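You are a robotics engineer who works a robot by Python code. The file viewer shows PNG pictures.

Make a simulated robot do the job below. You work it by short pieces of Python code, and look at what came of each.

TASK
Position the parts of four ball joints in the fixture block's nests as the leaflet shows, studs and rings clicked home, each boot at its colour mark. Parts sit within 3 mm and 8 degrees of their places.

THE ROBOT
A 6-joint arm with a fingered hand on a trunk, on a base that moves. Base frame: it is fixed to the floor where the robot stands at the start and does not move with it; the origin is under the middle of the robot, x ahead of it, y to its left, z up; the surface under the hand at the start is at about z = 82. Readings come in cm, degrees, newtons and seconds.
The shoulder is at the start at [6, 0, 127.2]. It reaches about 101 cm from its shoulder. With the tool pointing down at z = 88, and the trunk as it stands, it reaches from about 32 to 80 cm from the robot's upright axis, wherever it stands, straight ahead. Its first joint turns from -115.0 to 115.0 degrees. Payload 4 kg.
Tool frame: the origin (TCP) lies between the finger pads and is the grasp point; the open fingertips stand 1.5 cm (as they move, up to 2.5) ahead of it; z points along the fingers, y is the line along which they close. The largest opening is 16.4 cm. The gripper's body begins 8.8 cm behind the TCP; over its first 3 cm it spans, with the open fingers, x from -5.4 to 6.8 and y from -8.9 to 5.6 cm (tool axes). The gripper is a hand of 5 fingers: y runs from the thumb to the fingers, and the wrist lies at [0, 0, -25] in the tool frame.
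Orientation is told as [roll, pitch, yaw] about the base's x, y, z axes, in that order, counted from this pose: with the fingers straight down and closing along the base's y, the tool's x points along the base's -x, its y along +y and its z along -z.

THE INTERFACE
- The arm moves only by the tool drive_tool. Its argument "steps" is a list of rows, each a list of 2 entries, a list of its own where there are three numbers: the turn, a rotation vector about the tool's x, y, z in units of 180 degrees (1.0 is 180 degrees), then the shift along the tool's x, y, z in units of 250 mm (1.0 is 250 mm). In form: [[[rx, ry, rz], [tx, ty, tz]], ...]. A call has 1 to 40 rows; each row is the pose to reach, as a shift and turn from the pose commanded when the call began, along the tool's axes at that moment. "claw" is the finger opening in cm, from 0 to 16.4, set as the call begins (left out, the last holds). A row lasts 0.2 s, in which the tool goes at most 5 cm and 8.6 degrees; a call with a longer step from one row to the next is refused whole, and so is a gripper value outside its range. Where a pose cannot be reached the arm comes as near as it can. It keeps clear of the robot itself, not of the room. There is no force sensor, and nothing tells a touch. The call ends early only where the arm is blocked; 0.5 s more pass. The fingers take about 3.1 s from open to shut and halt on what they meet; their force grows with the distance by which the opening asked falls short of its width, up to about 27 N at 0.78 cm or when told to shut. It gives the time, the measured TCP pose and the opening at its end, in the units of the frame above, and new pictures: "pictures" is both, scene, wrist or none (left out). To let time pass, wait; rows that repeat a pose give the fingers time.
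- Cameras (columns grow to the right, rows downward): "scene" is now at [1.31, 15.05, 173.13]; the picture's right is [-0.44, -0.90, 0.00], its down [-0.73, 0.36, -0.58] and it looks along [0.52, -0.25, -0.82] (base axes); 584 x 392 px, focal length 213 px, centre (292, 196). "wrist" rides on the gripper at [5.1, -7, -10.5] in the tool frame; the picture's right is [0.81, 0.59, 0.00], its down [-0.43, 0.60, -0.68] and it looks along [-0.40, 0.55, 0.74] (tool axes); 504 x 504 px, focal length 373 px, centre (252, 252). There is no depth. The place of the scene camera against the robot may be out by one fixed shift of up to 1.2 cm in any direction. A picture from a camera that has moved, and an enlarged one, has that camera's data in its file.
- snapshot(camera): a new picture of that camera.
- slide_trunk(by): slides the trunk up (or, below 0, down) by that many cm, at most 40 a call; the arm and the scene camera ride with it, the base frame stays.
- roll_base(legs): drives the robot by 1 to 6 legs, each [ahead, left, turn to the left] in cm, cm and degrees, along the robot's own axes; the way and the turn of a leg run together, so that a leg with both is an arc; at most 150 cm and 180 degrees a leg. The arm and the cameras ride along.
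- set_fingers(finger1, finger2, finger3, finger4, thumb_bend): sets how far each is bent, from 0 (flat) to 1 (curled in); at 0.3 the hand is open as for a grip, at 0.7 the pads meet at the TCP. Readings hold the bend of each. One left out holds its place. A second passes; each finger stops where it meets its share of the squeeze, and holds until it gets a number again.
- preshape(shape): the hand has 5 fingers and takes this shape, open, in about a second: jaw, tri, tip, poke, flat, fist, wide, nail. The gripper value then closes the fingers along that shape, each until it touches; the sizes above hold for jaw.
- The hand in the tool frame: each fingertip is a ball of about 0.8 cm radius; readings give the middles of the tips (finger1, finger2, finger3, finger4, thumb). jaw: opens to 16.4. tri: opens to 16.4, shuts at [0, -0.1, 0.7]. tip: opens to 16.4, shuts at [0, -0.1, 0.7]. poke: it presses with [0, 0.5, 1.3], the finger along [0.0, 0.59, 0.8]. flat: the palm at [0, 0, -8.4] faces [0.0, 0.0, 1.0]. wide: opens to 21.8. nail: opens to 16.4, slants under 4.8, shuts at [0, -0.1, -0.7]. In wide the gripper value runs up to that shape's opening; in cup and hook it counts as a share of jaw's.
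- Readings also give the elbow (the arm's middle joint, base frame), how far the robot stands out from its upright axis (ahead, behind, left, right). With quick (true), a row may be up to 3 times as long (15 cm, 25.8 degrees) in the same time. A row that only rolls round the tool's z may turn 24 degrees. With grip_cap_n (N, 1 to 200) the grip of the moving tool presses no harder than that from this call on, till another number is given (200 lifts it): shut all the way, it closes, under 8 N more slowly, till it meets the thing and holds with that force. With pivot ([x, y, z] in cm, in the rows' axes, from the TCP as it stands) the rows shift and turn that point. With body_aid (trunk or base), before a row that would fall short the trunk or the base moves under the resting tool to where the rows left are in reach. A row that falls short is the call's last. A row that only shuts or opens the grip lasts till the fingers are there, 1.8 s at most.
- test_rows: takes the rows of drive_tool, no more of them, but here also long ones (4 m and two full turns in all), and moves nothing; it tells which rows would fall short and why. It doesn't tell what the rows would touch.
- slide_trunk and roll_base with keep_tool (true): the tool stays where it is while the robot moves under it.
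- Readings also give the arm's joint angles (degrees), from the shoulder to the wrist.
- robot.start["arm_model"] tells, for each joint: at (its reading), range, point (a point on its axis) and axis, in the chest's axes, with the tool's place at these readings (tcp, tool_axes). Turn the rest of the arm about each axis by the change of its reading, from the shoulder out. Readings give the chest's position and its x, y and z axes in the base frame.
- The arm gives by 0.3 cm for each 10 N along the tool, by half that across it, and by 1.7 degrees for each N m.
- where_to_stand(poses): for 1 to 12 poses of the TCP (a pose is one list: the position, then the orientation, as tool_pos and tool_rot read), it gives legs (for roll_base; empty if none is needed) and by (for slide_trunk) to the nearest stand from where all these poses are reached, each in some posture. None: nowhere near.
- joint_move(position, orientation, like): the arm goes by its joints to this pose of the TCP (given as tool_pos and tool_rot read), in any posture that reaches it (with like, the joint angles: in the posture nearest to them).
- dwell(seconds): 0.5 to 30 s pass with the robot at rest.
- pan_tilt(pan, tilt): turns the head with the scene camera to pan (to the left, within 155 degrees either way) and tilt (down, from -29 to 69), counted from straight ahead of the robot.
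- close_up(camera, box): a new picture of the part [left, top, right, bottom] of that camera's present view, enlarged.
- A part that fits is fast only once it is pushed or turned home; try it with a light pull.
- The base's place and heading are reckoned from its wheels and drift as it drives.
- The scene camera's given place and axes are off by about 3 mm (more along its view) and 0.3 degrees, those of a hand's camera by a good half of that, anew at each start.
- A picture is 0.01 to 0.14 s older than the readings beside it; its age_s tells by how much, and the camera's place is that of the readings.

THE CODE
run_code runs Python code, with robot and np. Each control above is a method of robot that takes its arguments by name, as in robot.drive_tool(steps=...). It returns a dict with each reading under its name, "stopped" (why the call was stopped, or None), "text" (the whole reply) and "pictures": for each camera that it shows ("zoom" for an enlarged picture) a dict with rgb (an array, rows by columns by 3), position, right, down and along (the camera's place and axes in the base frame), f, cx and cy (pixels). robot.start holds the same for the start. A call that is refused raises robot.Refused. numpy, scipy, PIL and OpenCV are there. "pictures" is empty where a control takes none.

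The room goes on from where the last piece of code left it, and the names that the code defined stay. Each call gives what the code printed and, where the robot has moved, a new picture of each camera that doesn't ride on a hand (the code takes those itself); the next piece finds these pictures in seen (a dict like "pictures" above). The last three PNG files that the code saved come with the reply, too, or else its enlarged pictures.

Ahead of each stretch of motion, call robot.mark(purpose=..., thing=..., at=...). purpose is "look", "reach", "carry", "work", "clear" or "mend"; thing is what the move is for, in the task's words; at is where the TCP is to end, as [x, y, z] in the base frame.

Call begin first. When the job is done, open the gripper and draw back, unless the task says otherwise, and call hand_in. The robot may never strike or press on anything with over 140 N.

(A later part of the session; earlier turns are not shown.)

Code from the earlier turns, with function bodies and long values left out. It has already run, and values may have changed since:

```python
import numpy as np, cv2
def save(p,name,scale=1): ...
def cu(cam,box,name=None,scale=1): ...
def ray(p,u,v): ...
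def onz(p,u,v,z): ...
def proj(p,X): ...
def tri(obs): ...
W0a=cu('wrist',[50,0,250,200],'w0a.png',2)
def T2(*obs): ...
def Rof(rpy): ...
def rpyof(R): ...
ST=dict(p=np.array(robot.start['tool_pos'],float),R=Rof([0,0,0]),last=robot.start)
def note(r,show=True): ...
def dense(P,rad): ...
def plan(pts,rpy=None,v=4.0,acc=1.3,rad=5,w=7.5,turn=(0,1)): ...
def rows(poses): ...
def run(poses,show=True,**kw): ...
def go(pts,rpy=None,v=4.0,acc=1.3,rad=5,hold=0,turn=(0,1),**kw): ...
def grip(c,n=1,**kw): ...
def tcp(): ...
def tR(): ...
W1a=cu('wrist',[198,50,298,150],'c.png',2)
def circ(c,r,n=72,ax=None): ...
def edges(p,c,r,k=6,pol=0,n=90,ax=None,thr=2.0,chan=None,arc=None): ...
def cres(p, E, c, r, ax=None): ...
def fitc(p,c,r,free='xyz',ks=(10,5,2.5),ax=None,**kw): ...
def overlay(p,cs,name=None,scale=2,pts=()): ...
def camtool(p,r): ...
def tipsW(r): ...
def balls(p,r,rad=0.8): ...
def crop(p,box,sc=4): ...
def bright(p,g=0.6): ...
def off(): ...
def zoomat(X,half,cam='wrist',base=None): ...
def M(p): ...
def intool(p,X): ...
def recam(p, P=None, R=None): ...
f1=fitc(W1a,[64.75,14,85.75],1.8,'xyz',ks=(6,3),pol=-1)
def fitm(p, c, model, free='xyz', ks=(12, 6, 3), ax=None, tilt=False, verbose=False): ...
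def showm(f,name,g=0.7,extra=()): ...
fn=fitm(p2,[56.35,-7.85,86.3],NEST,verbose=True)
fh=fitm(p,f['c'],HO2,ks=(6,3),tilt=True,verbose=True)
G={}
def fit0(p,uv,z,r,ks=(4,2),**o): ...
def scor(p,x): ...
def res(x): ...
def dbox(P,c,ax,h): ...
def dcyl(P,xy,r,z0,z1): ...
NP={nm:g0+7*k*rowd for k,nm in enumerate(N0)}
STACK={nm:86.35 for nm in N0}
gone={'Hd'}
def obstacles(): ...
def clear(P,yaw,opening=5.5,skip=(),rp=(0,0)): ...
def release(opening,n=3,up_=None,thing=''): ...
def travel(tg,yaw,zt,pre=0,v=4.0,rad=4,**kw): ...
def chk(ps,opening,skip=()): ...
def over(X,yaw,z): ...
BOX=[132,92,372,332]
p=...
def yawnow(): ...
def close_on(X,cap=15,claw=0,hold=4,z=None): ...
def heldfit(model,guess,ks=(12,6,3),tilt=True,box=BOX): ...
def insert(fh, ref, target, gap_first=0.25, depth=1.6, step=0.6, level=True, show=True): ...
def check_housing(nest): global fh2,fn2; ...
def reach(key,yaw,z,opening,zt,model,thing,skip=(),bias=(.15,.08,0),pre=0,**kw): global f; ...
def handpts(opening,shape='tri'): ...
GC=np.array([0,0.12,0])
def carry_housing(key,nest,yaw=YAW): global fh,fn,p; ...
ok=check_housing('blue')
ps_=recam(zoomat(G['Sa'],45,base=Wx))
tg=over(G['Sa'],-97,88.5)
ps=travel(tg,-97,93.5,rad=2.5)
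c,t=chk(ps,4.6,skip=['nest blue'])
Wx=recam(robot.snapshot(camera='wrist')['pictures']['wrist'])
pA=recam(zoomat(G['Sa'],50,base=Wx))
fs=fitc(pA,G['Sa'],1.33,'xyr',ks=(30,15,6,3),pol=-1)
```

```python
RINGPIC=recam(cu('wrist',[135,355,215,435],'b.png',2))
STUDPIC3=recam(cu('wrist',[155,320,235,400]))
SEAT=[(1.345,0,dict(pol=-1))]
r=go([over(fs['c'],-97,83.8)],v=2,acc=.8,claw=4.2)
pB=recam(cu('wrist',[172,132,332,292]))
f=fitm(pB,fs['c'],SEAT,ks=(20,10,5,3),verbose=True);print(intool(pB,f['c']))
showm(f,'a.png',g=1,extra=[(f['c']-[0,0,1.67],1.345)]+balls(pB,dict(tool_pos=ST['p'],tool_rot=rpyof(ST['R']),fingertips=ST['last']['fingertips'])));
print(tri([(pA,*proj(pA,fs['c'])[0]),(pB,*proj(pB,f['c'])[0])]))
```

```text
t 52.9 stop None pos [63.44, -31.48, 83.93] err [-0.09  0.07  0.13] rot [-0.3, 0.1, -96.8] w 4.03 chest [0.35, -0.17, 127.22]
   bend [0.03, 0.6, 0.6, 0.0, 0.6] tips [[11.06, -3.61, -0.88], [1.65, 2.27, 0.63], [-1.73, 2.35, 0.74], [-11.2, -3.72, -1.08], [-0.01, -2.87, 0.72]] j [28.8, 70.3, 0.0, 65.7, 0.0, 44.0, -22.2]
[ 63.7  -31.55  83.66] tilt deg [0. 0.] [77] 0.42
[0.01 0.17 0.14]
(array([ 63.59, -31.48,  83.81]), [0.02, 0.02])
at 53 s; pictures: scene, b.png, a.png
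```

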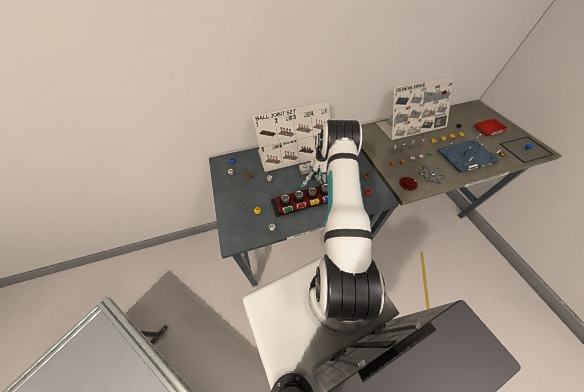

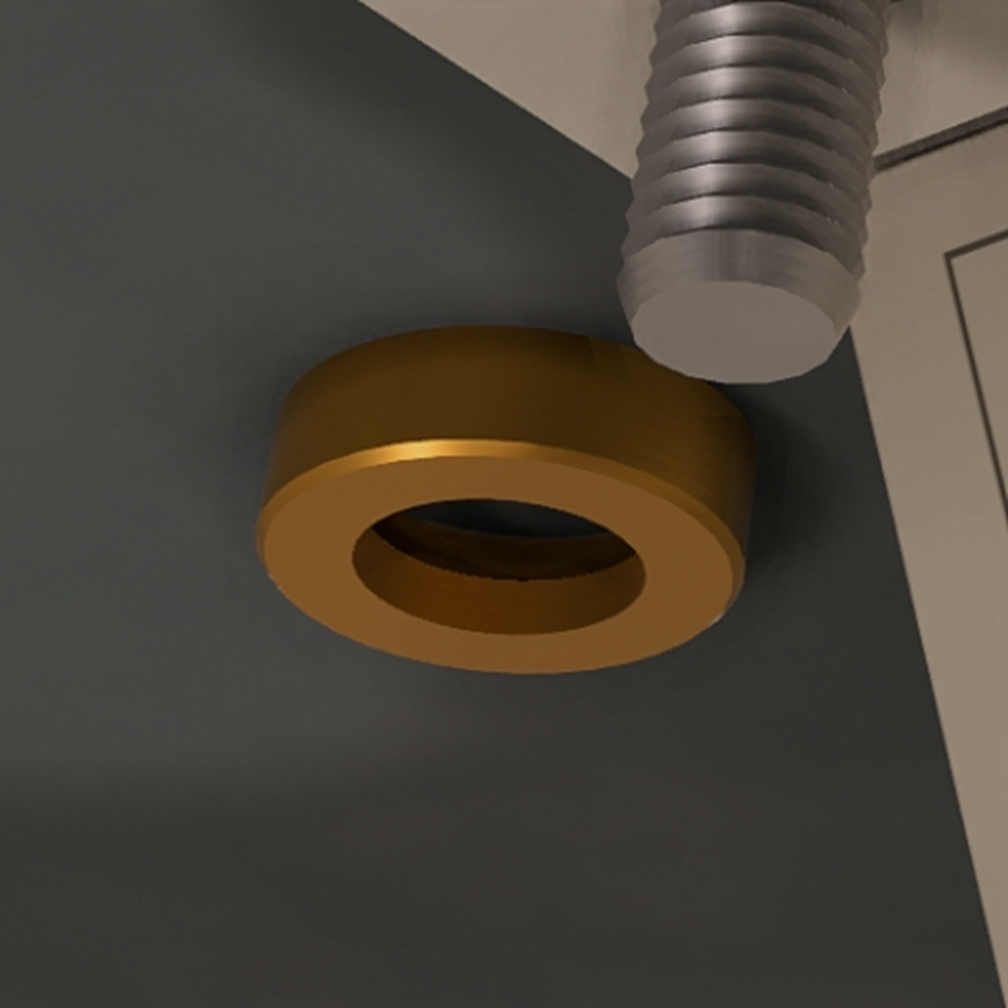

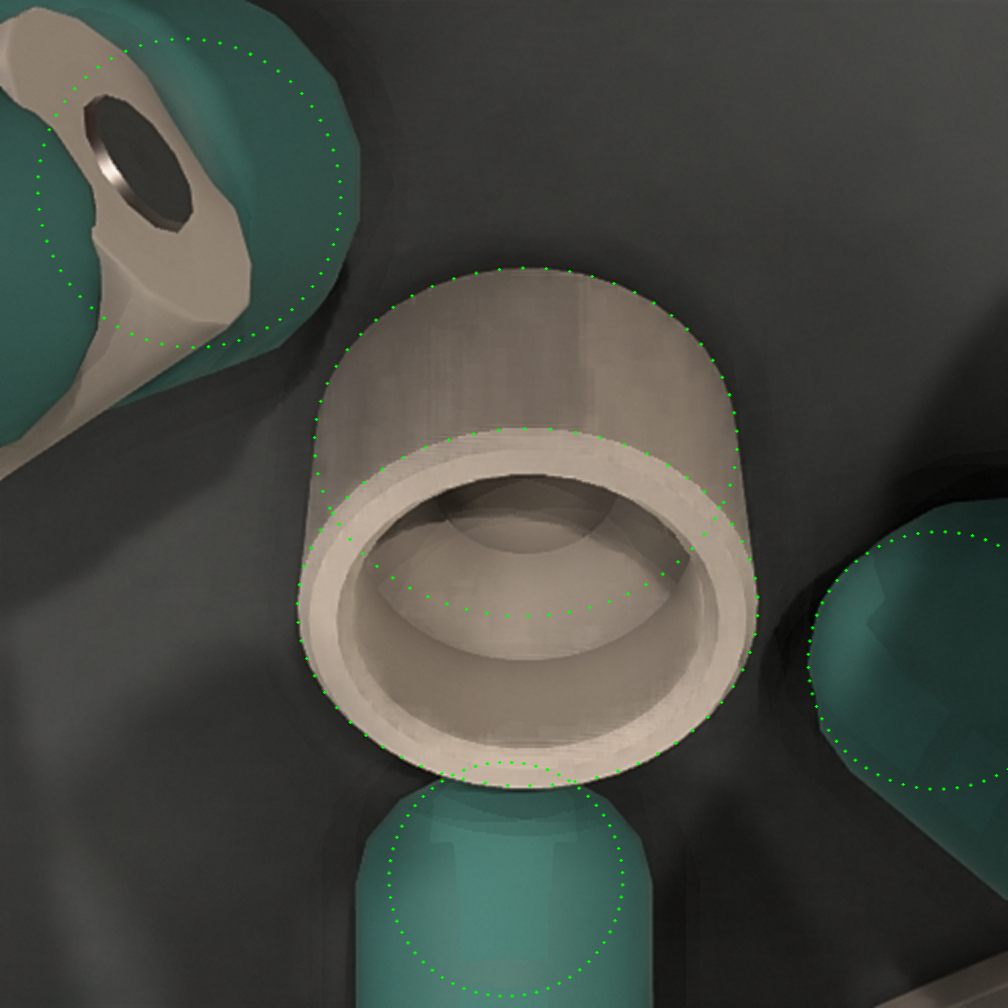

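```python
SEAT2=[(1.345,0,dict(pol=-1)),(1.345,-1.67,dict(arc=[(-130,-10)],thr=1))]
HT=[(1.8,0,dict(pol=-1,arc=[(-150,20)],thr=1))]
HN=[(1.8,2.4,dict(pol=-1,arc=[(-150,20)],thr=1)),(2.849,-0.714,dict(chan=(1,-1,0),pol=1,thr=.5,arc=[(-170,20)])),(2.105,0,dict(chan=(0,1,0),pol=-1,thr=.5,arc=[(-140,-20)]))]
NC={'green':np.array([56.39,-7.95,86.3]),'red':np.array([55.42,-14.88,86.3]),'yellow':np.array([54.28,-21.9,86.3]),'blue':np.array([53.25,-28.92,86.3])}
def carry_seat(key,nest,yaw,zt=94):
    global fh,fn,p
    close_on(f['c'],cap=8,claw=1.6,z=f['c'][2]+0.33); gone.add(key); print(ST['last']['bend'],ST['last']['fingertips'])
    fh=heldfit(SEAT2,[*GC[:2],.33],box=[172,120,332,280]); showm(fh,'b.png',g=1)
    assert np.linalg.norm(fh['t'][:2])<.45 and np.linalg.norm(fh['ax'][:2])<.07
    tg=NC[nest]+[0,0,2.4+1.74+1.2]-Rof([0,0,yaw])@fh['t']
    robot.mark(purpose='carry',thing=f'seat into the housing at the {nest} mark',at=list(map(float,tg-[0,0,1.7])))
    ps=travel(tg,yaw,zt,rad=2.5)
    c,t=chk(ps,2.7); assert c>0.3 and 'every' in t
    run(ps)
    look_seat(nest)
def look_seat(nest):
    global fh,fn,p
    fh=heldfit(SEAT2,fh['t'],ks=(10,5,3),box=[142,70,362,290]); p=fh['p']
    fn=fitm(p,NC[nest],HN,ks=(14,8,4,2),verbose=True)
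    f1=fitm(p,fn['c']+[0,0,2.4],HT,free='xy',ks=(4,2),verbose=True)
    fh['bot']=fh['c']-fh['ax']*1.74; fn['top']=f1['c']
    print('housing top - bottom',fn['top']-fh['bot'])
    showm(fn,'a.png',extra=[(fh['c']-fh['ax']*1.67,1.345),(fh['c'],1.345)])
carry_seat('Sa','blue',-80)
```

```text
[0.18, 0.65, 0.65, 0.16, 0.65] [[9.81, -3.18, -0.03], [1.12, 1.58, 0.66], [-1.11, 1.45, 0.72], [-10.23, -3.3, -0.19], [-0.03, -1.93, 0.72]]
[ 63.66 -31.58  83.71] tilt deg [-0.47  0.69] [70, 23] 0.36
held in tool [-0.04  0.08  0.28] width 2.18
clearance (1.31, 'block row 0/9') | every row is in reach
t 56.7 stop None pos [53.18, -28.89, 91.92] err [0.02 0.01 0.  ] rot [0.0, 0.1, -80.1] w 2.1 chest [0.3, -0.16, 127.22]
   bend [0.27, 0.64, 0.65, 0.27, 0.65] tips [[8.89, -2.94, 0.49], [1.2, 1.48, 0.72], [-1.11, 1.45, 0.72], [-8.92, -2.92, 0.51], [-0.03, -1.93, 0.72]] j [31.5, 47.7, 0.0, 97.4, 0.2, 34.9, -41.7]
[ 53.25 -28.9   91.62] tilt deg [-0.58  1.64] [67, 23] 0.32
held in tool [-0.01  0.09  0.3 ] width 2.1
[ 53.28 -29.05  86.28] tilt deg [0. 0.] [6, 45, 29] 0.31
[ 53.25 -29.02  88.68] tilt deg [0. 0.] [33] 0.19
housing top - bottom [-0.02 -0.07 -1.19]
at 57 s; pictures: scene, b.png, a.png
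```

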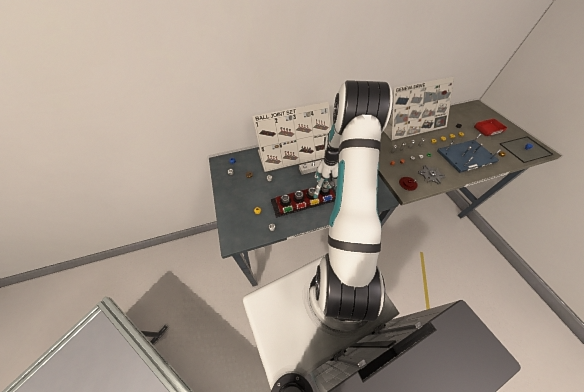

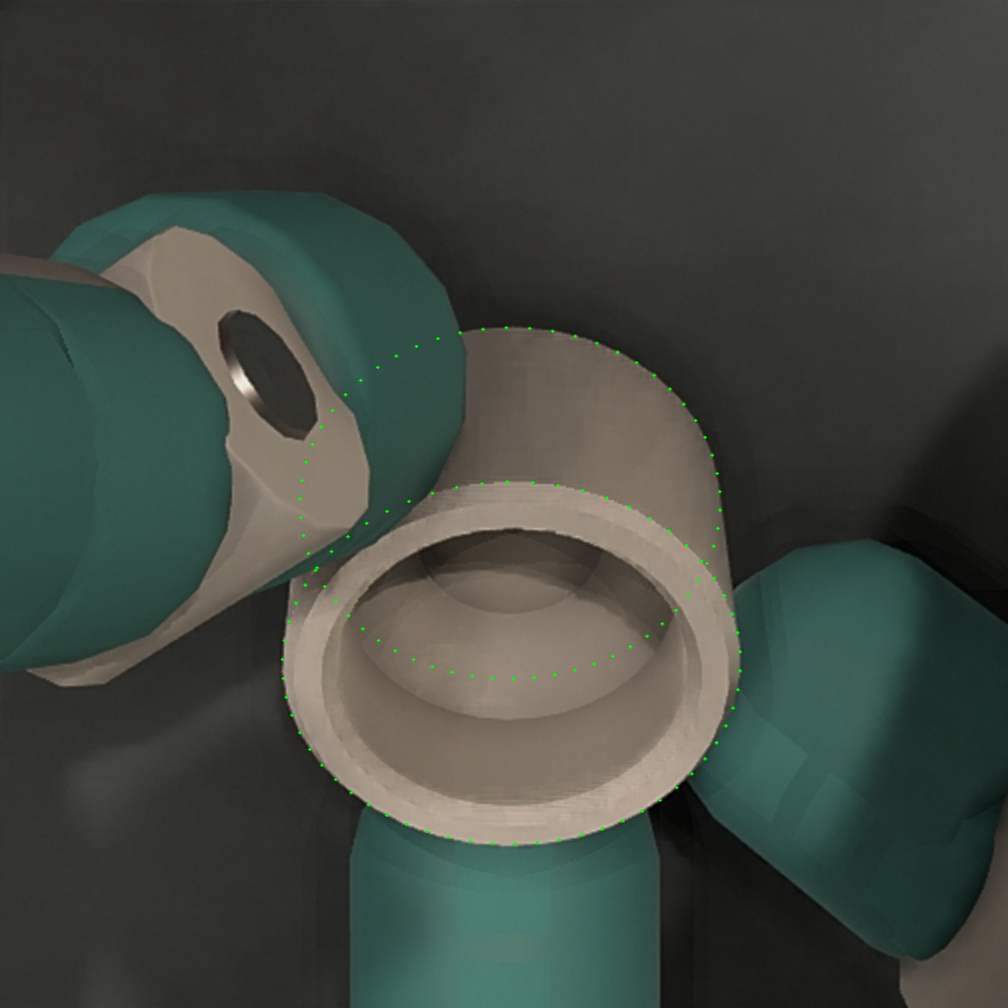

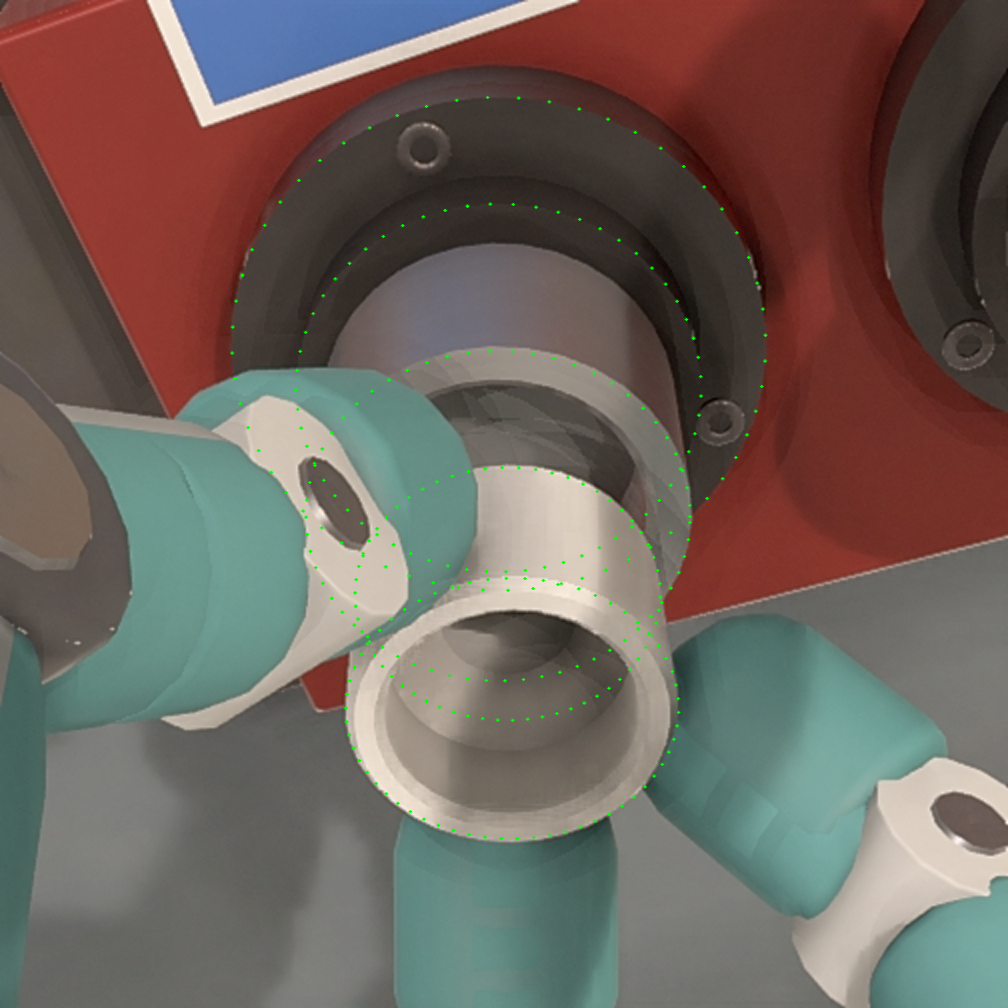

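```python
insert(fh,fh['bot'],fn['top'],gap_first=.4,depth=0.55,step=.35)
fh2=heldfit(SEAT,fh['t'],ks=(10,5,3),box=[142,90,362,310]); 
fn2=fitm(fh2['p'],fn['c'],HN,ks=(10,5,2),verbose=True); showm(fn2,'a.png',extra=[(fh2['c'],1.345)])
d=fh2['c']-fn2['c']-[0,0,2.4];print('seat edge above housing top',d)
if d[2]<1.4 and np.linalg.norm(d[:2])<.2:
    release(4.4,thing='first seat')
    p=recam(cu('wrist',[172,100,332,260]));save(bright(p),'b.png',2)
```

```text
t 57.8 stop None pos [53.13, -29.02, 90.46] err [-0.03  0.01  0.29] rot [-0.1, 1.4, -80.1] w 2.09 chest [0.12, -0.07, 127.14]
   bend [0.27, 0.64, 0.65, 0.27, 0.65] tips [[8.89, -2.94, 0.49], [1.2, 1.48, 0.72], [-1.09, 1.44, 0.58], [-8.92, -2.92, 0.51], [-0.03, -1.93, 0.72]] j [32.1, 50.2, 0.0, 95.4, 1.7, 35.4, -43.5]
[ 53.24 -28.98  89.86] tilt deg [-0.33  0.62] [68] 0.32
held in tool [0.02 0.08 0.32] width 2.09
[ 53.22 -28.91  86.09] tilt deg [0. 0.] [1, 45, 28] 0.21
seat edge above housing top [ 0.02 -0.07  1.36]
at 60 s; pictures: scene, a.png, b.png
```

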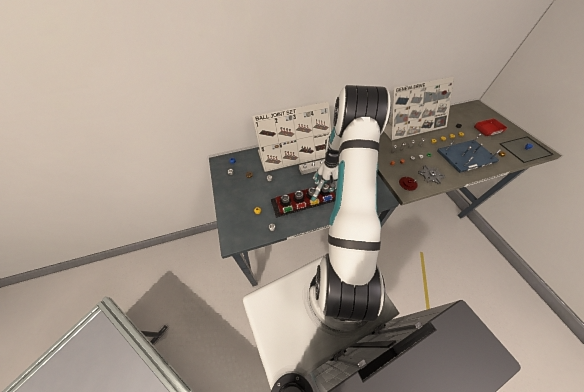

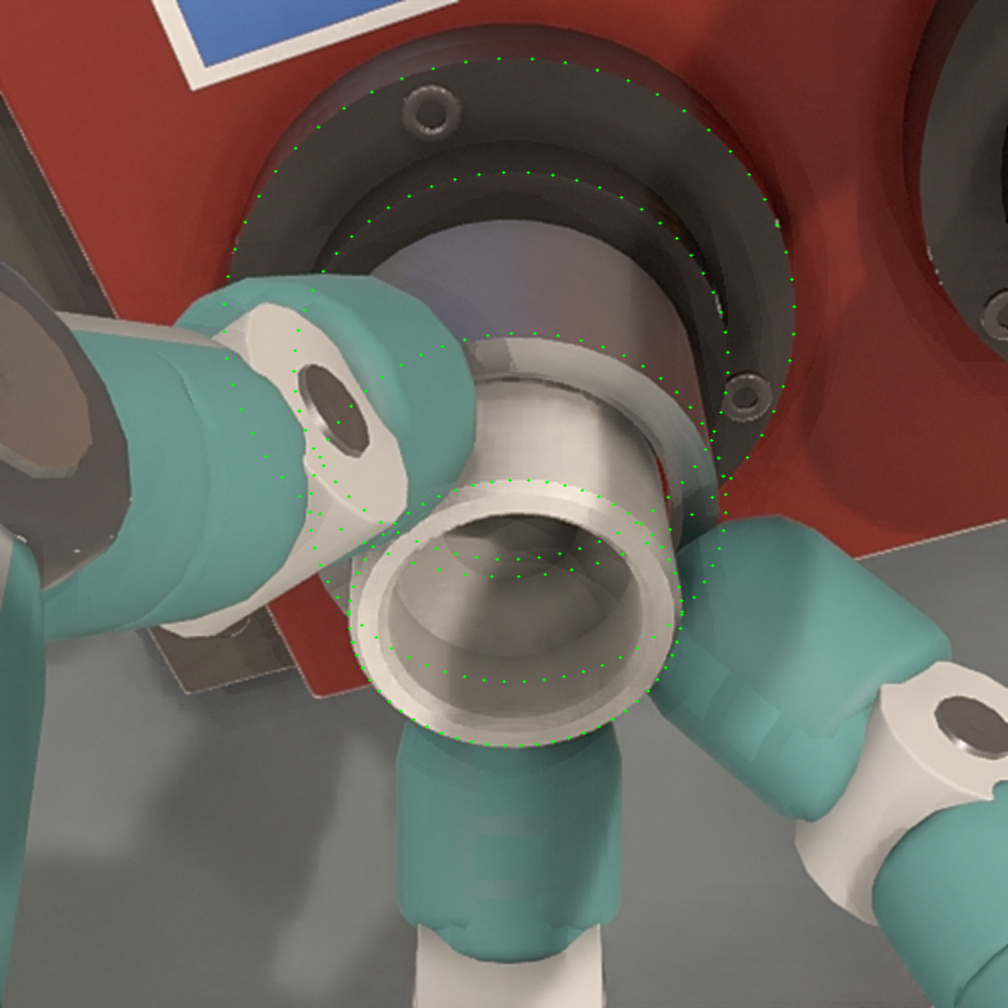

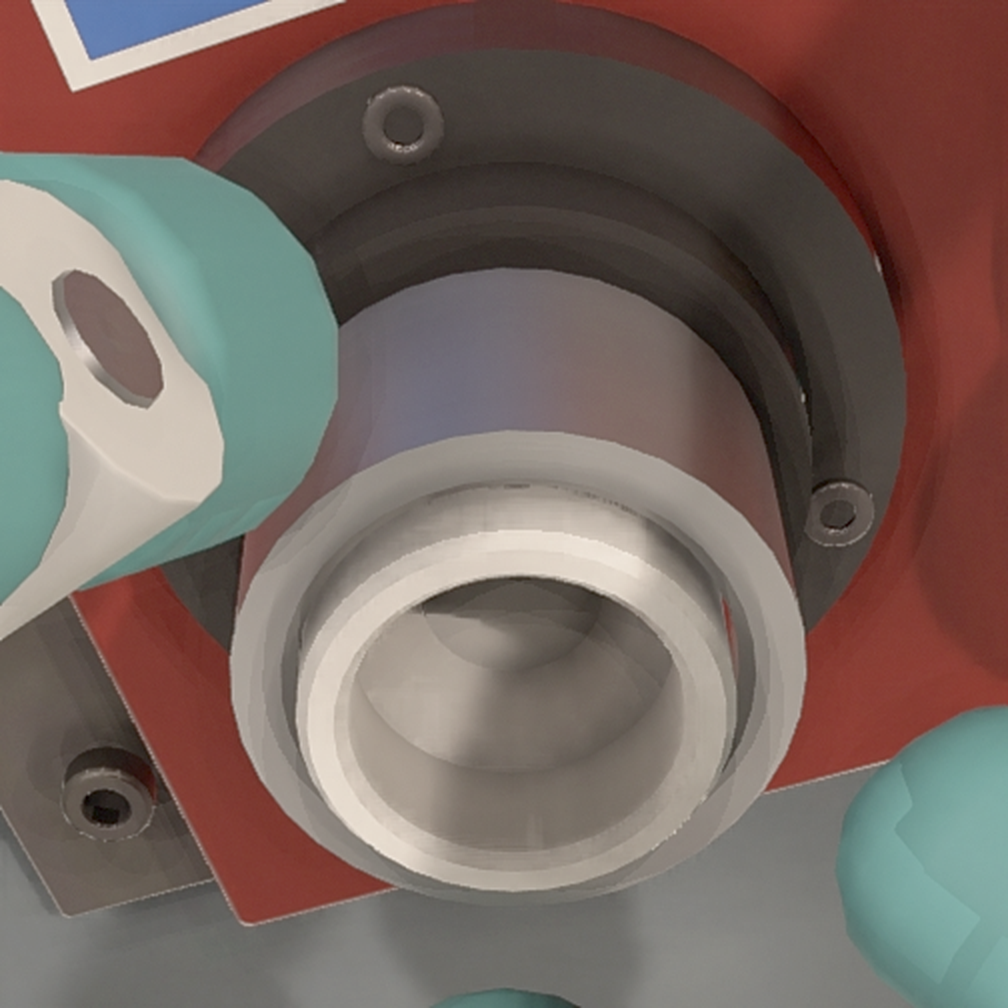

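```python
def seat_state(nest,name='b.png'):
    p=recam(cu('wrist',[162,90,342,270]))
    a=fitm(p,fn['c'],HN,ks=(12,6,3),verbose=True)
    h=fitm(p,a['c']+[0,0,2.4],[(1.8,0,dict(arc=[(-200,60)],thr=1))],ks=(5,3),verbose=True)
    s=fitm(p,h['c']+[0,0,.35],SEAT,ks=(10,5,3),tilt=True,verbose=True)
    d=s['c']-h['c'];print('seat edge above housing',d); showm(s,name,extra=[(h['c'],1.8)]); return d
seat_state('blue')
for dz in np.arange(-1.2,-1.75,-.1):
    E,_=edges(W1a,f1['c']+[0,0,dz] if False else np.array([64.74,14.0,85.75+dz]),1.385,8,pol=-1,arc=[(50,130)],thr=.3,n=180)
    print(round(dz,2),len(E),round(float(np.median(cres(W1a,E,np.array([64.74,14.0,85.75+dz]),1.385))),1))
overlay(bright(W1a),[(np.array([64.74,14.0,85.75-1.4]),1.385),(np.array([64.74,14.0,85.75-.09]),1.385)],'a.png');
for k in ('Sb','Sd','Sc'):
    print(k,[(y,clear([*G[k][:2],83.95],y,4.4,skip=[k])[0][0]) for y in range(20,-171,-10)])
```

```text
[ 53.33 -28.99  86.26] tilt deg [0. 0.] [38, 24, 22] 0.54
[ 53.3  -28.99  88.71] tilt deg [0. 0.] [61] 0.23
[ 53.24 -28.99  89.14] tilt deg [-0.29 -0.16] [87] 0.34
seat edge above housing [-0.06  0.01  0.43]
-1.2 35 6.3
-1.3 41 3.3
-1.4 41 0.5
-1.5 41 -1.0
-1.6 41 -5.2
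-1.7 41 2.3
Sb [(20, -1.0), (10, -1.1), (0, -1.2), (-10, -1.2), (-20, -1.2), (-30, -1.4), (-40, -1.0), (-50, 0.4), (-60, 1.7), (-70, 1.9), (-80, 2.0), (-90, 2.2), (-100, 2.4), (-110, 2.2), (-120, 2.0), (-130, 1.6), (-140, 0.4), (-150, 0.1), (-160, 0.6), (-170, 1.3)]
Sd [(20, 0.1), (10, 1.9), (0, 0.6), (-10, -0.4), (-20, -1.1), (-30, -1.9), (-40, -2.0), (-50, -1.2), (-60, 0.3), (-70, 1.9), (-80, 1.6), (-90, 1.3), (-100, 1.3), (-110, 1.5), (-120, 1.9), (-130, 2.4), (-140, 2.1), (-150, 1.7), (-160, 1.3), (-170, 0.5)]
Sc [(20, 0.6), (10, -0.5), (0, -1.3), (-10, -1.3), (-20, -0.1), (-30, 1.4), (-40, 3.0), (-50, 3.2), (-60, 2.8), (-70, 2.6), (-80, 2.0), (-90, 0.5), (-100, -0.3), (-110, -0.3), (-120, 0.1), (-130, 1.5), (-140, 2.6), (-150, 2.5), (-160, 2.7), (-170, 3.1)]
at 60 s; pictures: b.png, a.png
```

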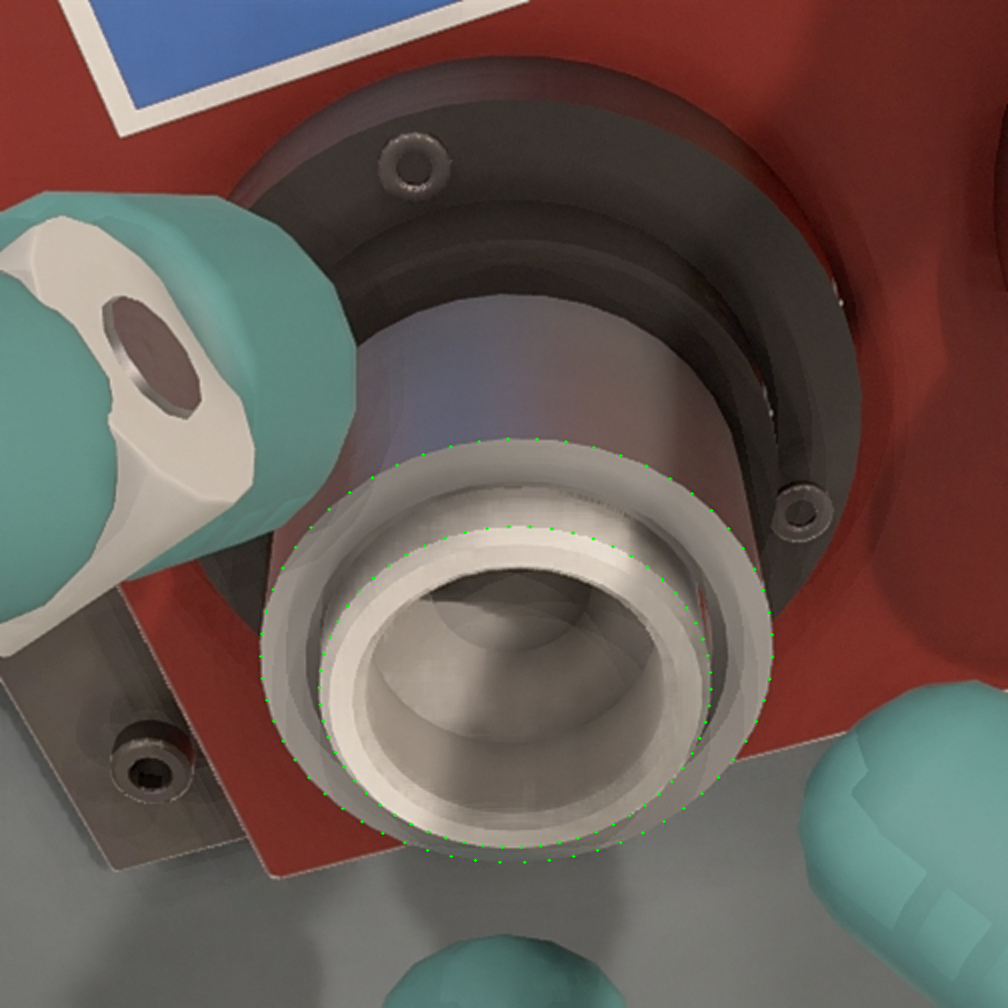

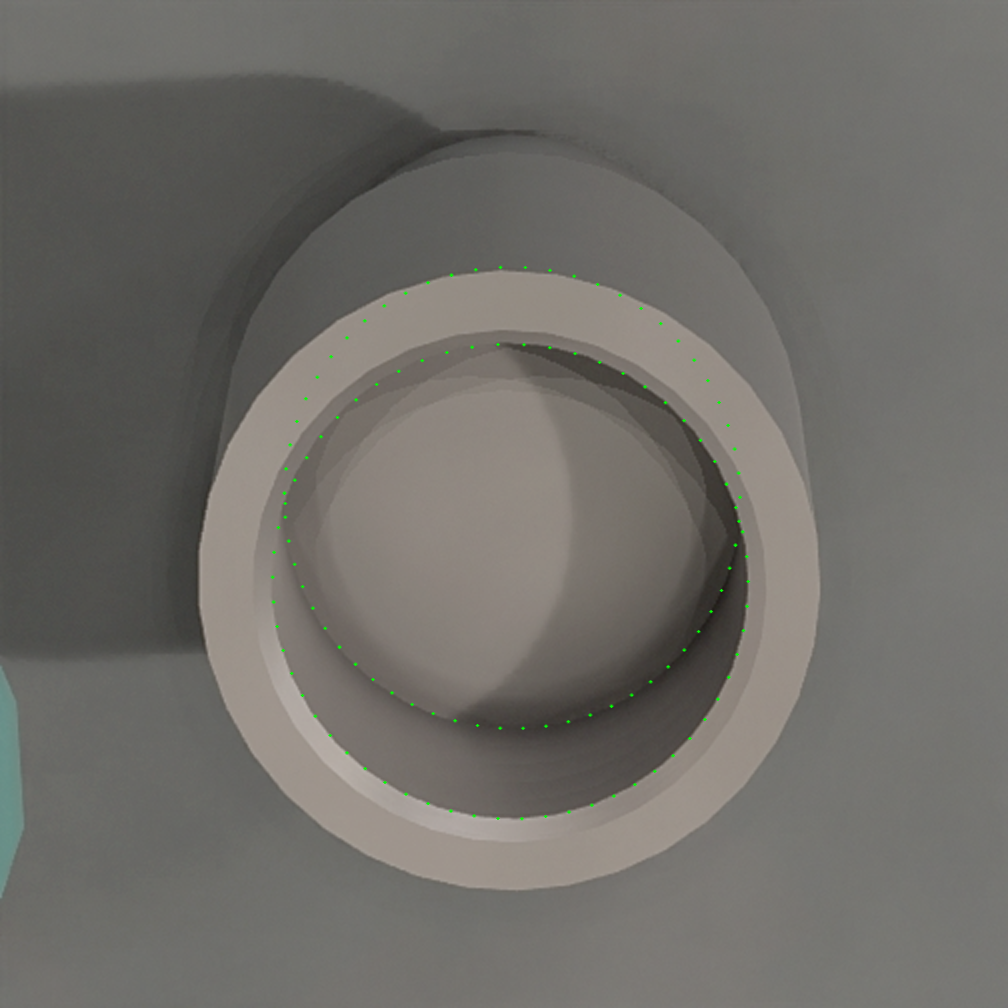

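```python
SEAT=[(1.353,0,dict(pol=-1))]
SEAT2=[(1.353,0,dict(pol=-1)),(1.353,-1.68,dict(arc=[(-130,-10)],thr=1))]
STACK['blue']=89.15
reach('Sb',-63,83.95,4.4,94,SEAT,'second seat',skip=['nest blue'],bias=(.25,0,-.1))
```

```text
clearance (1.71, 'leaflet row 13/14') | every row is in reach
t 62.8 stop None pos [75.53, -7.56, 84.04] err [-0.08  0.    0.09] rot [0.0, 0.0, -62.9] w 4.56 chest [0.32, 0.08, 127.18]
   bend [0.0, 0.59, 0.59, 0.0, 0.59] tips [[11.28, -3.71, -1.11], [1.79, 2.36, 0.6], [-1.83, 2.39, 0.53], [-11.33, -3.78, -1.13], [0.01, -2.92, 0.62]] j [6.2, 77.8, 0.0, 49.8, 0.0, 52.2, -33.4]
[75.73 -7.58 83.58] tilt deg [0. 0.] [86] 0.31
in tool [-0.07  0.1   0.37]
at 63 s; pictures: scene, b.png
```

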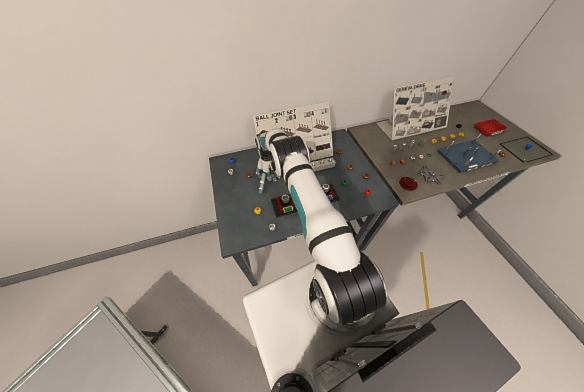

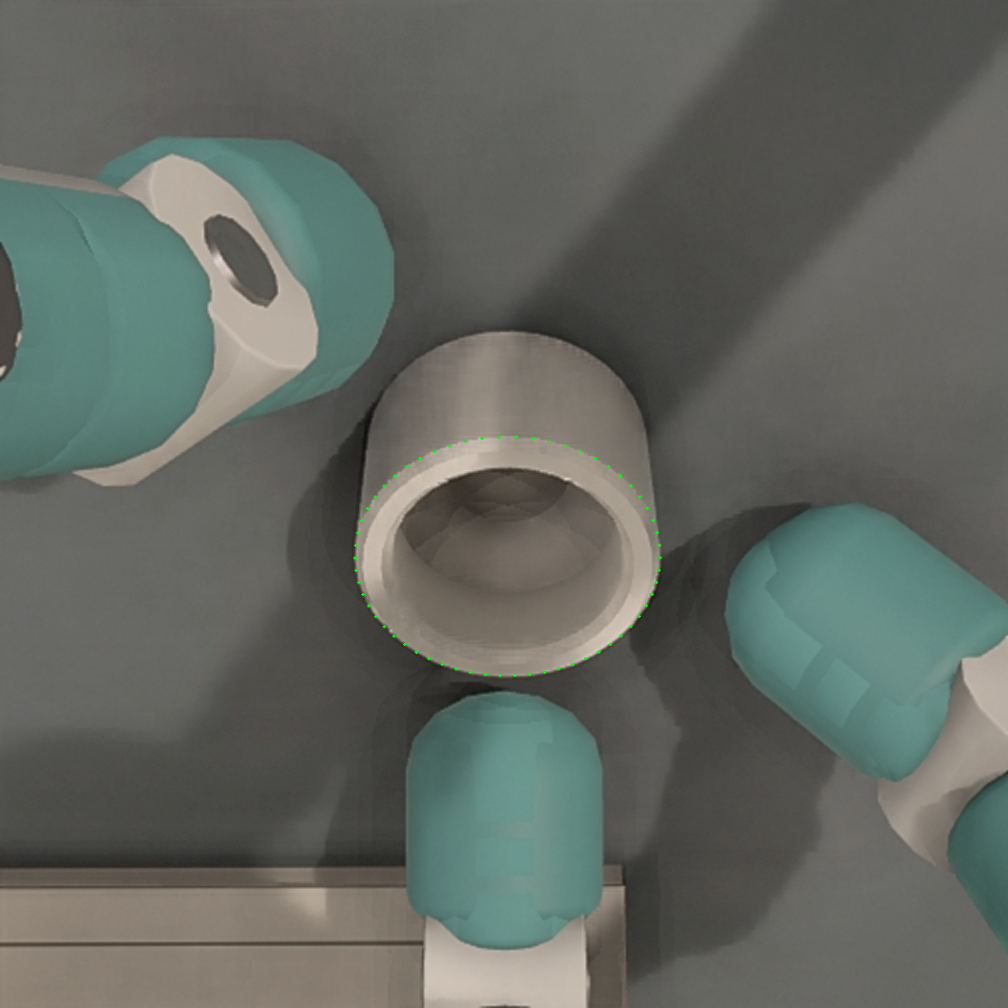

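```python
GC=np.array([-0.02,0.1,0])
def carry_seat(key,nest,yaw,zt=94):
    global fh,fn,p
    close_on(f['c'],cap=8,claw=1.6,z=f['c'][2]+0.37); gone.add(key); print(ST['last']['bend'],ST['last']['fingertips'])
    fh=heldfit(SEAT2,[*GC[:2],.37],box=[172,120,332,280]); showm(fh,'b.png',g=1)
    assert np.linalg.norm(fh['t'][:2])<.45 and np.linalg.norm(fh['ax'][:2])<.07
    tg=NC[nest]+[0,0,2.4+1.74+1.2]-Rof([0,0,yaw])@fh['t']
    robot.mark(purpose='carry',thing=f'seat into the housing at the {nest} mark',at=list(map(float,tg-[0,0,1.7])))
    ps=travel(tg,yaw,zt,rad=2.5)
    c,t=chk(ps,2.7); assert c>0.3 and 'every' in t
    run(ps)
    look_seat(nest)
carry_seat('Sb','yellow',-52)
```

```text
[0.24, 0.65, 0.65, 0.23, 0.63] [[9.2, -2.97, 0.42], [1.2, 1.42, 0.65], [-1.16, 1.55, 0.62], [-9.35, -3.04, 0.32], [0.04, -1.84, 0.55]]
[75.83 -7.65 83.71] tilt deg [-0.31 -0.17] [72, 23] 0.35
held in tool [-0.13  0.15  0.24] width 2.65
clearance (1.48, 'nest yellow row 12/13') | every row is in reach
t 67.9 stop None pos [53.93, -21.81, 92.01] err [-0.15  0.08  0.13] rot [0.0, 0.1, -52.0] w 2.65 chest [0.19, -0.11, 127.22]
   bend [0.27, 0.65, 0.65, 0.25, 0.63] tips [[8.87, -2.92, 0.48], [1.09, 1.5, 0.63], [-1.16, 1.55, 0.62], [-9.08, -2.84, 0.53], [0.04, -1.84, 0.55]] j [24.5, 45.1, 0.0, 102.8, 0.1, 32.1, -62.7]
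[ 54.32 -21.86  91.67] tilt deg [2.2  2.61] [53, 25] 0.45
held in tool [-0.12  0.2   0.2 ] width 2.65
[ 54.47 -22.04  86.17] tilt deg [0. 0.] [29, 37, 26] 0.46
[ 54.45 -22.05  88.57] tilt deg [0. 0.] [32] 0.32
housing top - bottom [ 0.2  -0.11 -1.37]
at 68 s; pictures: scene, b.png, a.png
```

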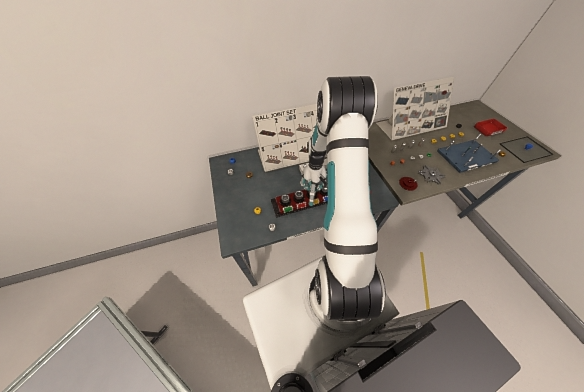

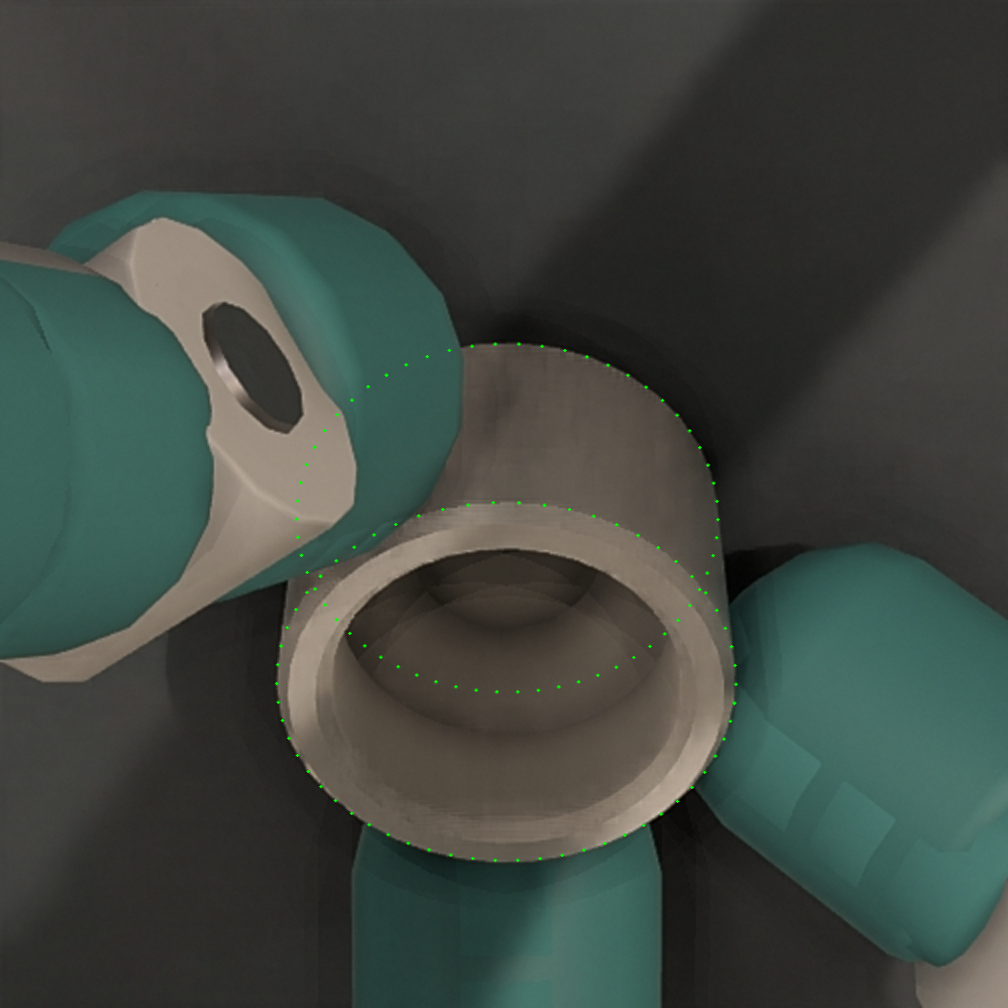

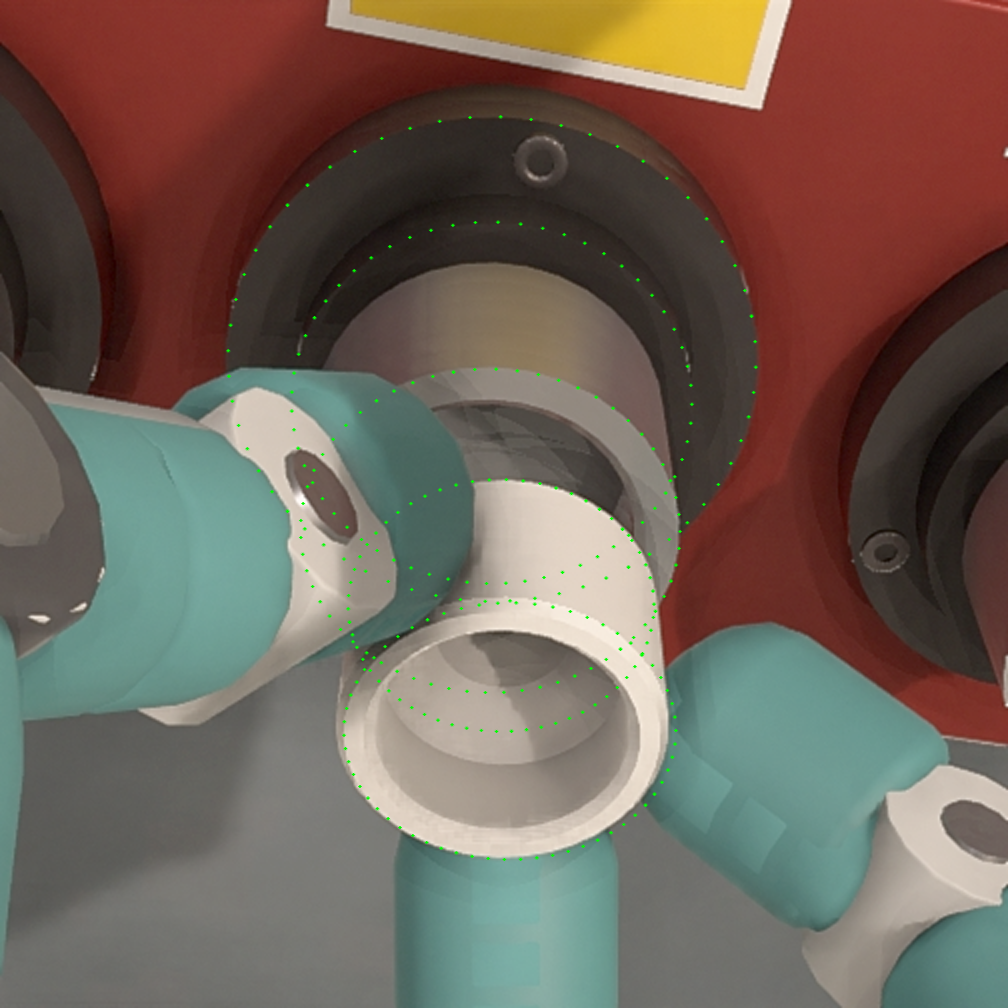

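```python
def best_fit(p,c,model,spread=.12,ks=(5,3,2),tilt=True,ax=None,**kw):
    res=[]
    m=M(p)
    for d in [(0,0),(1,0),(-1,0),(0,1),(0,-1)]:
        try:
            g=fitm(p,np.array(c)+spread*(m[:,0]*d[0]+m[:,1]*d[1]),model,ks=(ks[0]*2,ks[0]),ax=ax,**kw)
            if tilt: g=fitm(p,g['c'],model,ks=ks,tilt=True,ax=ax,**kw)
            else: g=fitm(p,g['c'],model,ks=ks,ax=ax,**kw)
            res.append(g)
        except Exception as e: pass
    g=max(res,key=lambda g:sum(g['n'])-10*g['rms']); print(g['c'],'tilt deg',np.degrees(g['ax'][:2]),g['n'],g['rms']); return g
def heldfit(model,guess,ks=(5,3,2),tilt=True,box=BOX):
    p=recam(cu('wrist',box)); f=best_fit(p,ST['p']+ST['R']@np.array(guess),model,ks=ks,tilt=tilt)
    f['t']=intool(p,f['c']); print('held in tool',f['t'],'width',ST['last']['width']); return f
def look_seat(nest):
    global fh,fn,p
    fh=heldfit(SEAT2,fh['t'],box=[182,135,322,275]); showm(fh,'b.png',g=1)
    p=recam(cu('wrist',[162,70,342,250]))
    fn=best_fit(p,NC[nest],HN,tilt=False)
    f1=fitm(p,fn['c']+[0,0,2.4],HT,free='xy',ks=(4,2),verbose=True)
    fh['bot']=fh['c']-fh['ax']*1.74; fn['top']=f1['c']
    print('housing top - bottom',fn['top']-fh['bot'])
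    showm(fn,'a.png',extra=[(fh['c']-fh['ax']*1.67,1.345),(fh['c'],1.345)])
look_seat('yellow')
```

```text
[ 54.31 -21.93  91.62] tilt deg [ 0.09 -0.46] [63, 23] 0.34
held in tool [-0.17  0.16  0.25] width 2.65
[ 54.47 -22.04  86.16] tilt deg [0. 0.] [33, 35, 27] 0.45
[ 54.46 -22.05  88.56] tilt deg [0. 0.] [32] 0.36
housing top - bottom [ 0.15 -0.14 -1.33]
at 68 s; pictures: b.png, a.png
```

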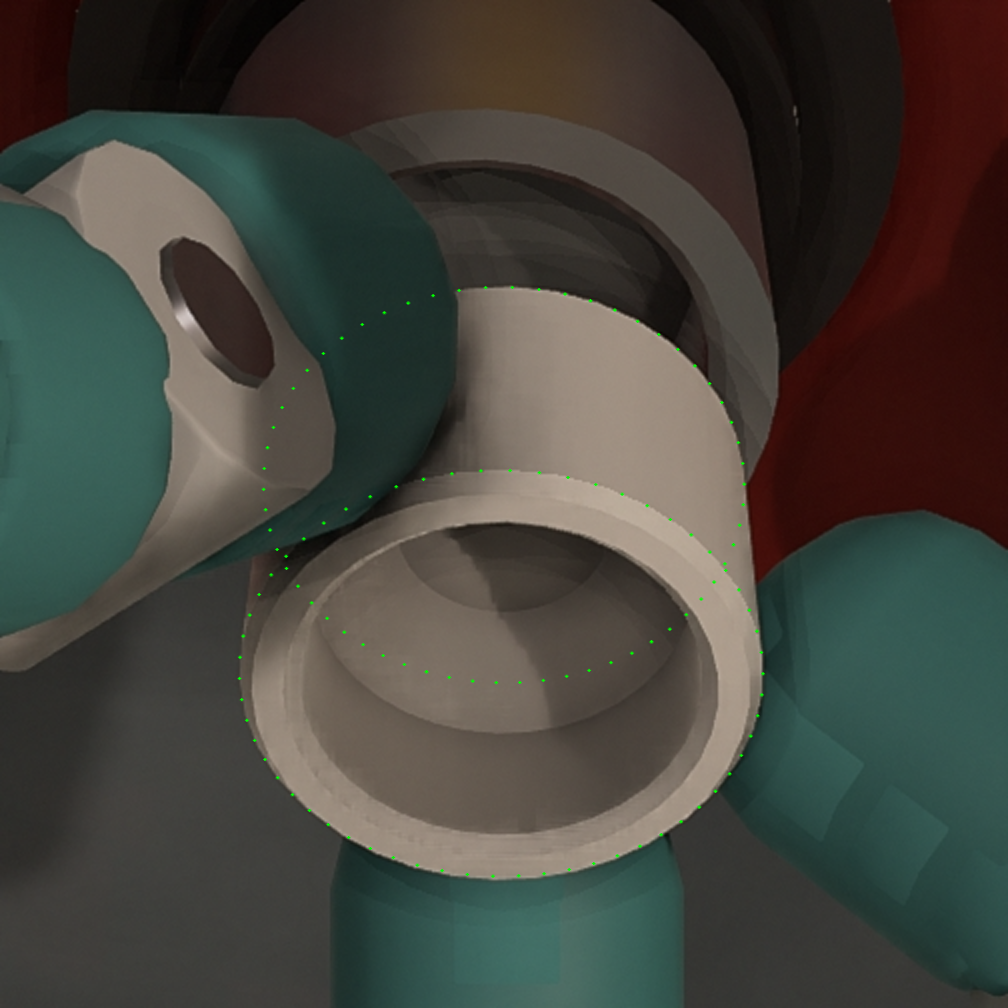

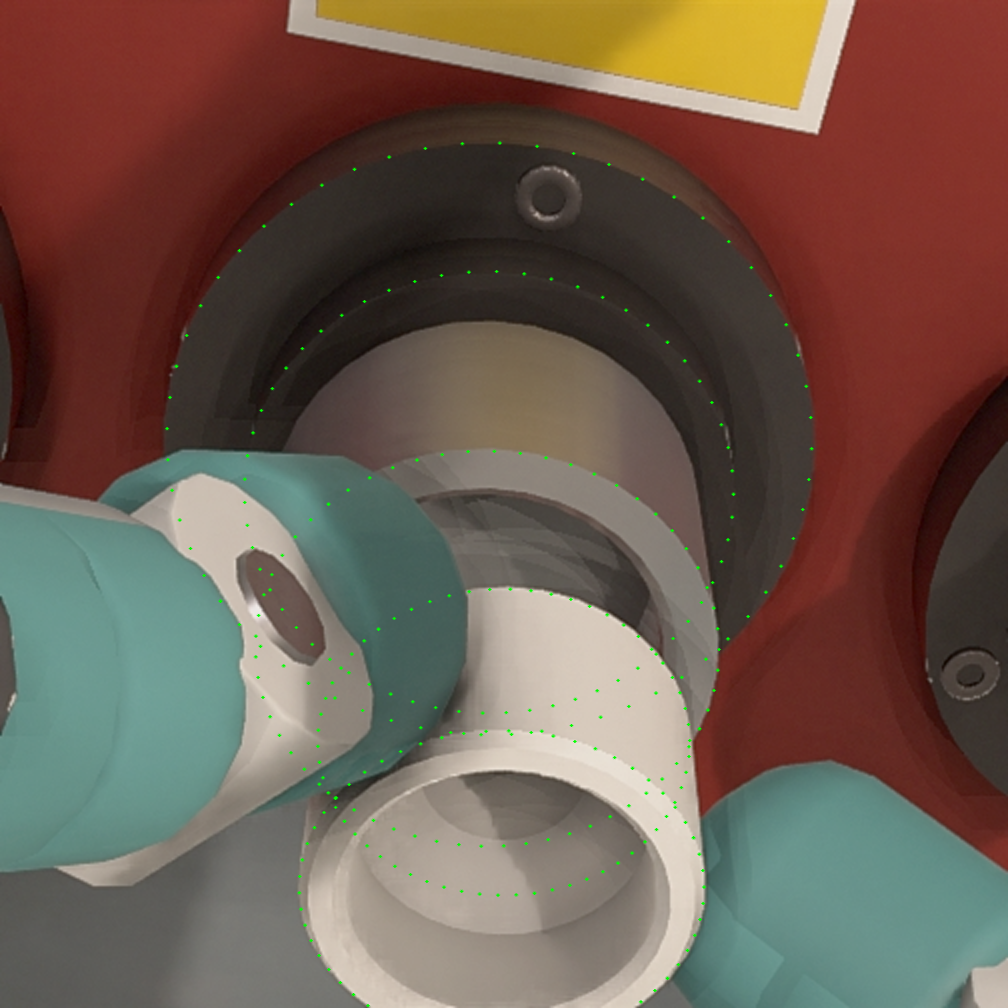

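```python
def drop_seat(nest,thing,opening=4.4):
    global fh2,fn2
    dep=fh['t'][2]+0.13
    insert(fh,fh['bot'],fn['top'],gap_first=.4,depth=dep,step=.35)
    fh2=heldfit(SEAT,fh['t'],box=[162,110,342,290]) 
    fn2=fitm(fh2['p'],fn['c'],[HN[0],(1.8,0.3,dict(arc=[(-130,-20)],thr=1))]+HN[1:],free='xy',ks=(10,5,2),verbose=True); showm(fn2,'a.png',extra=[(fh2['c'],1.345)])
    d=fh2['c']-fn2['c']-[0,0,2.4];print('seat edge above housing top',d,'in-hand slip',fh2['t']-fh['t'])
    if abs(fh2['t'][2]-fh['t'][2])<.15 and np.linalg.norm(d[:2])<.2 and np.linalg.norm(fh2['ax'][:2])<.06:
        release(opening,thing=thing)
        d=seat_state(nest); STACK[nest]=89.15
        return abs(d[2]-.35)<.15
    return False
ok=drop_seat('yellow','second seat');print(ok)
```

```text
t 69.2 stop None pos [54.23, -21.98, 90.38] err [-0.    0.05  0.21] rot [0.0, 0.0, -52.0] w 2.64 chest [0.06, 0.07, 127.15]
   bend [0.27, 0.65, 0.65, 0.26, 0.63] tips [[8.87, -2.92, 0.48], [1.12, 1.49, 0.52], [-1.06, 1.64, 0.56], [-9.03, -2.92, 0.43], [0.04, -1.84, 0.55]] j [24.6, 47.5, 0.0, 101.5, 0.2, 30.9, -62.8]
[ 54.48 -22.1   89.89] tilt deg [-0.18 -1.31] [78] 0.39
held in tool [-0.21  0.15  0.27] width 2.64
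[ 54.38 -22.05  86.16] tilt deg [0. 0.] [11, 17, 32, 28] 0.48
seat edge above housing top [ 0.11 -0.04  1.34] in-hand slip [-0.04 -0.    0.02]
[ 54.37 -22.05  86.41] tilt deg [0. 0.] [36, 36, 26] 0.39
[ 54.4  -22.04  88.76] tilt deg [0. 0.] [59] 0.22
[ 54.45 -22.05  89.12] tilt deg [-0.45 -0.06] [86] 0.33
seat edge above housing [ 0.04 -0.01  0.36]
True
at 71 s; pictures: scene, a.png, b.png
```

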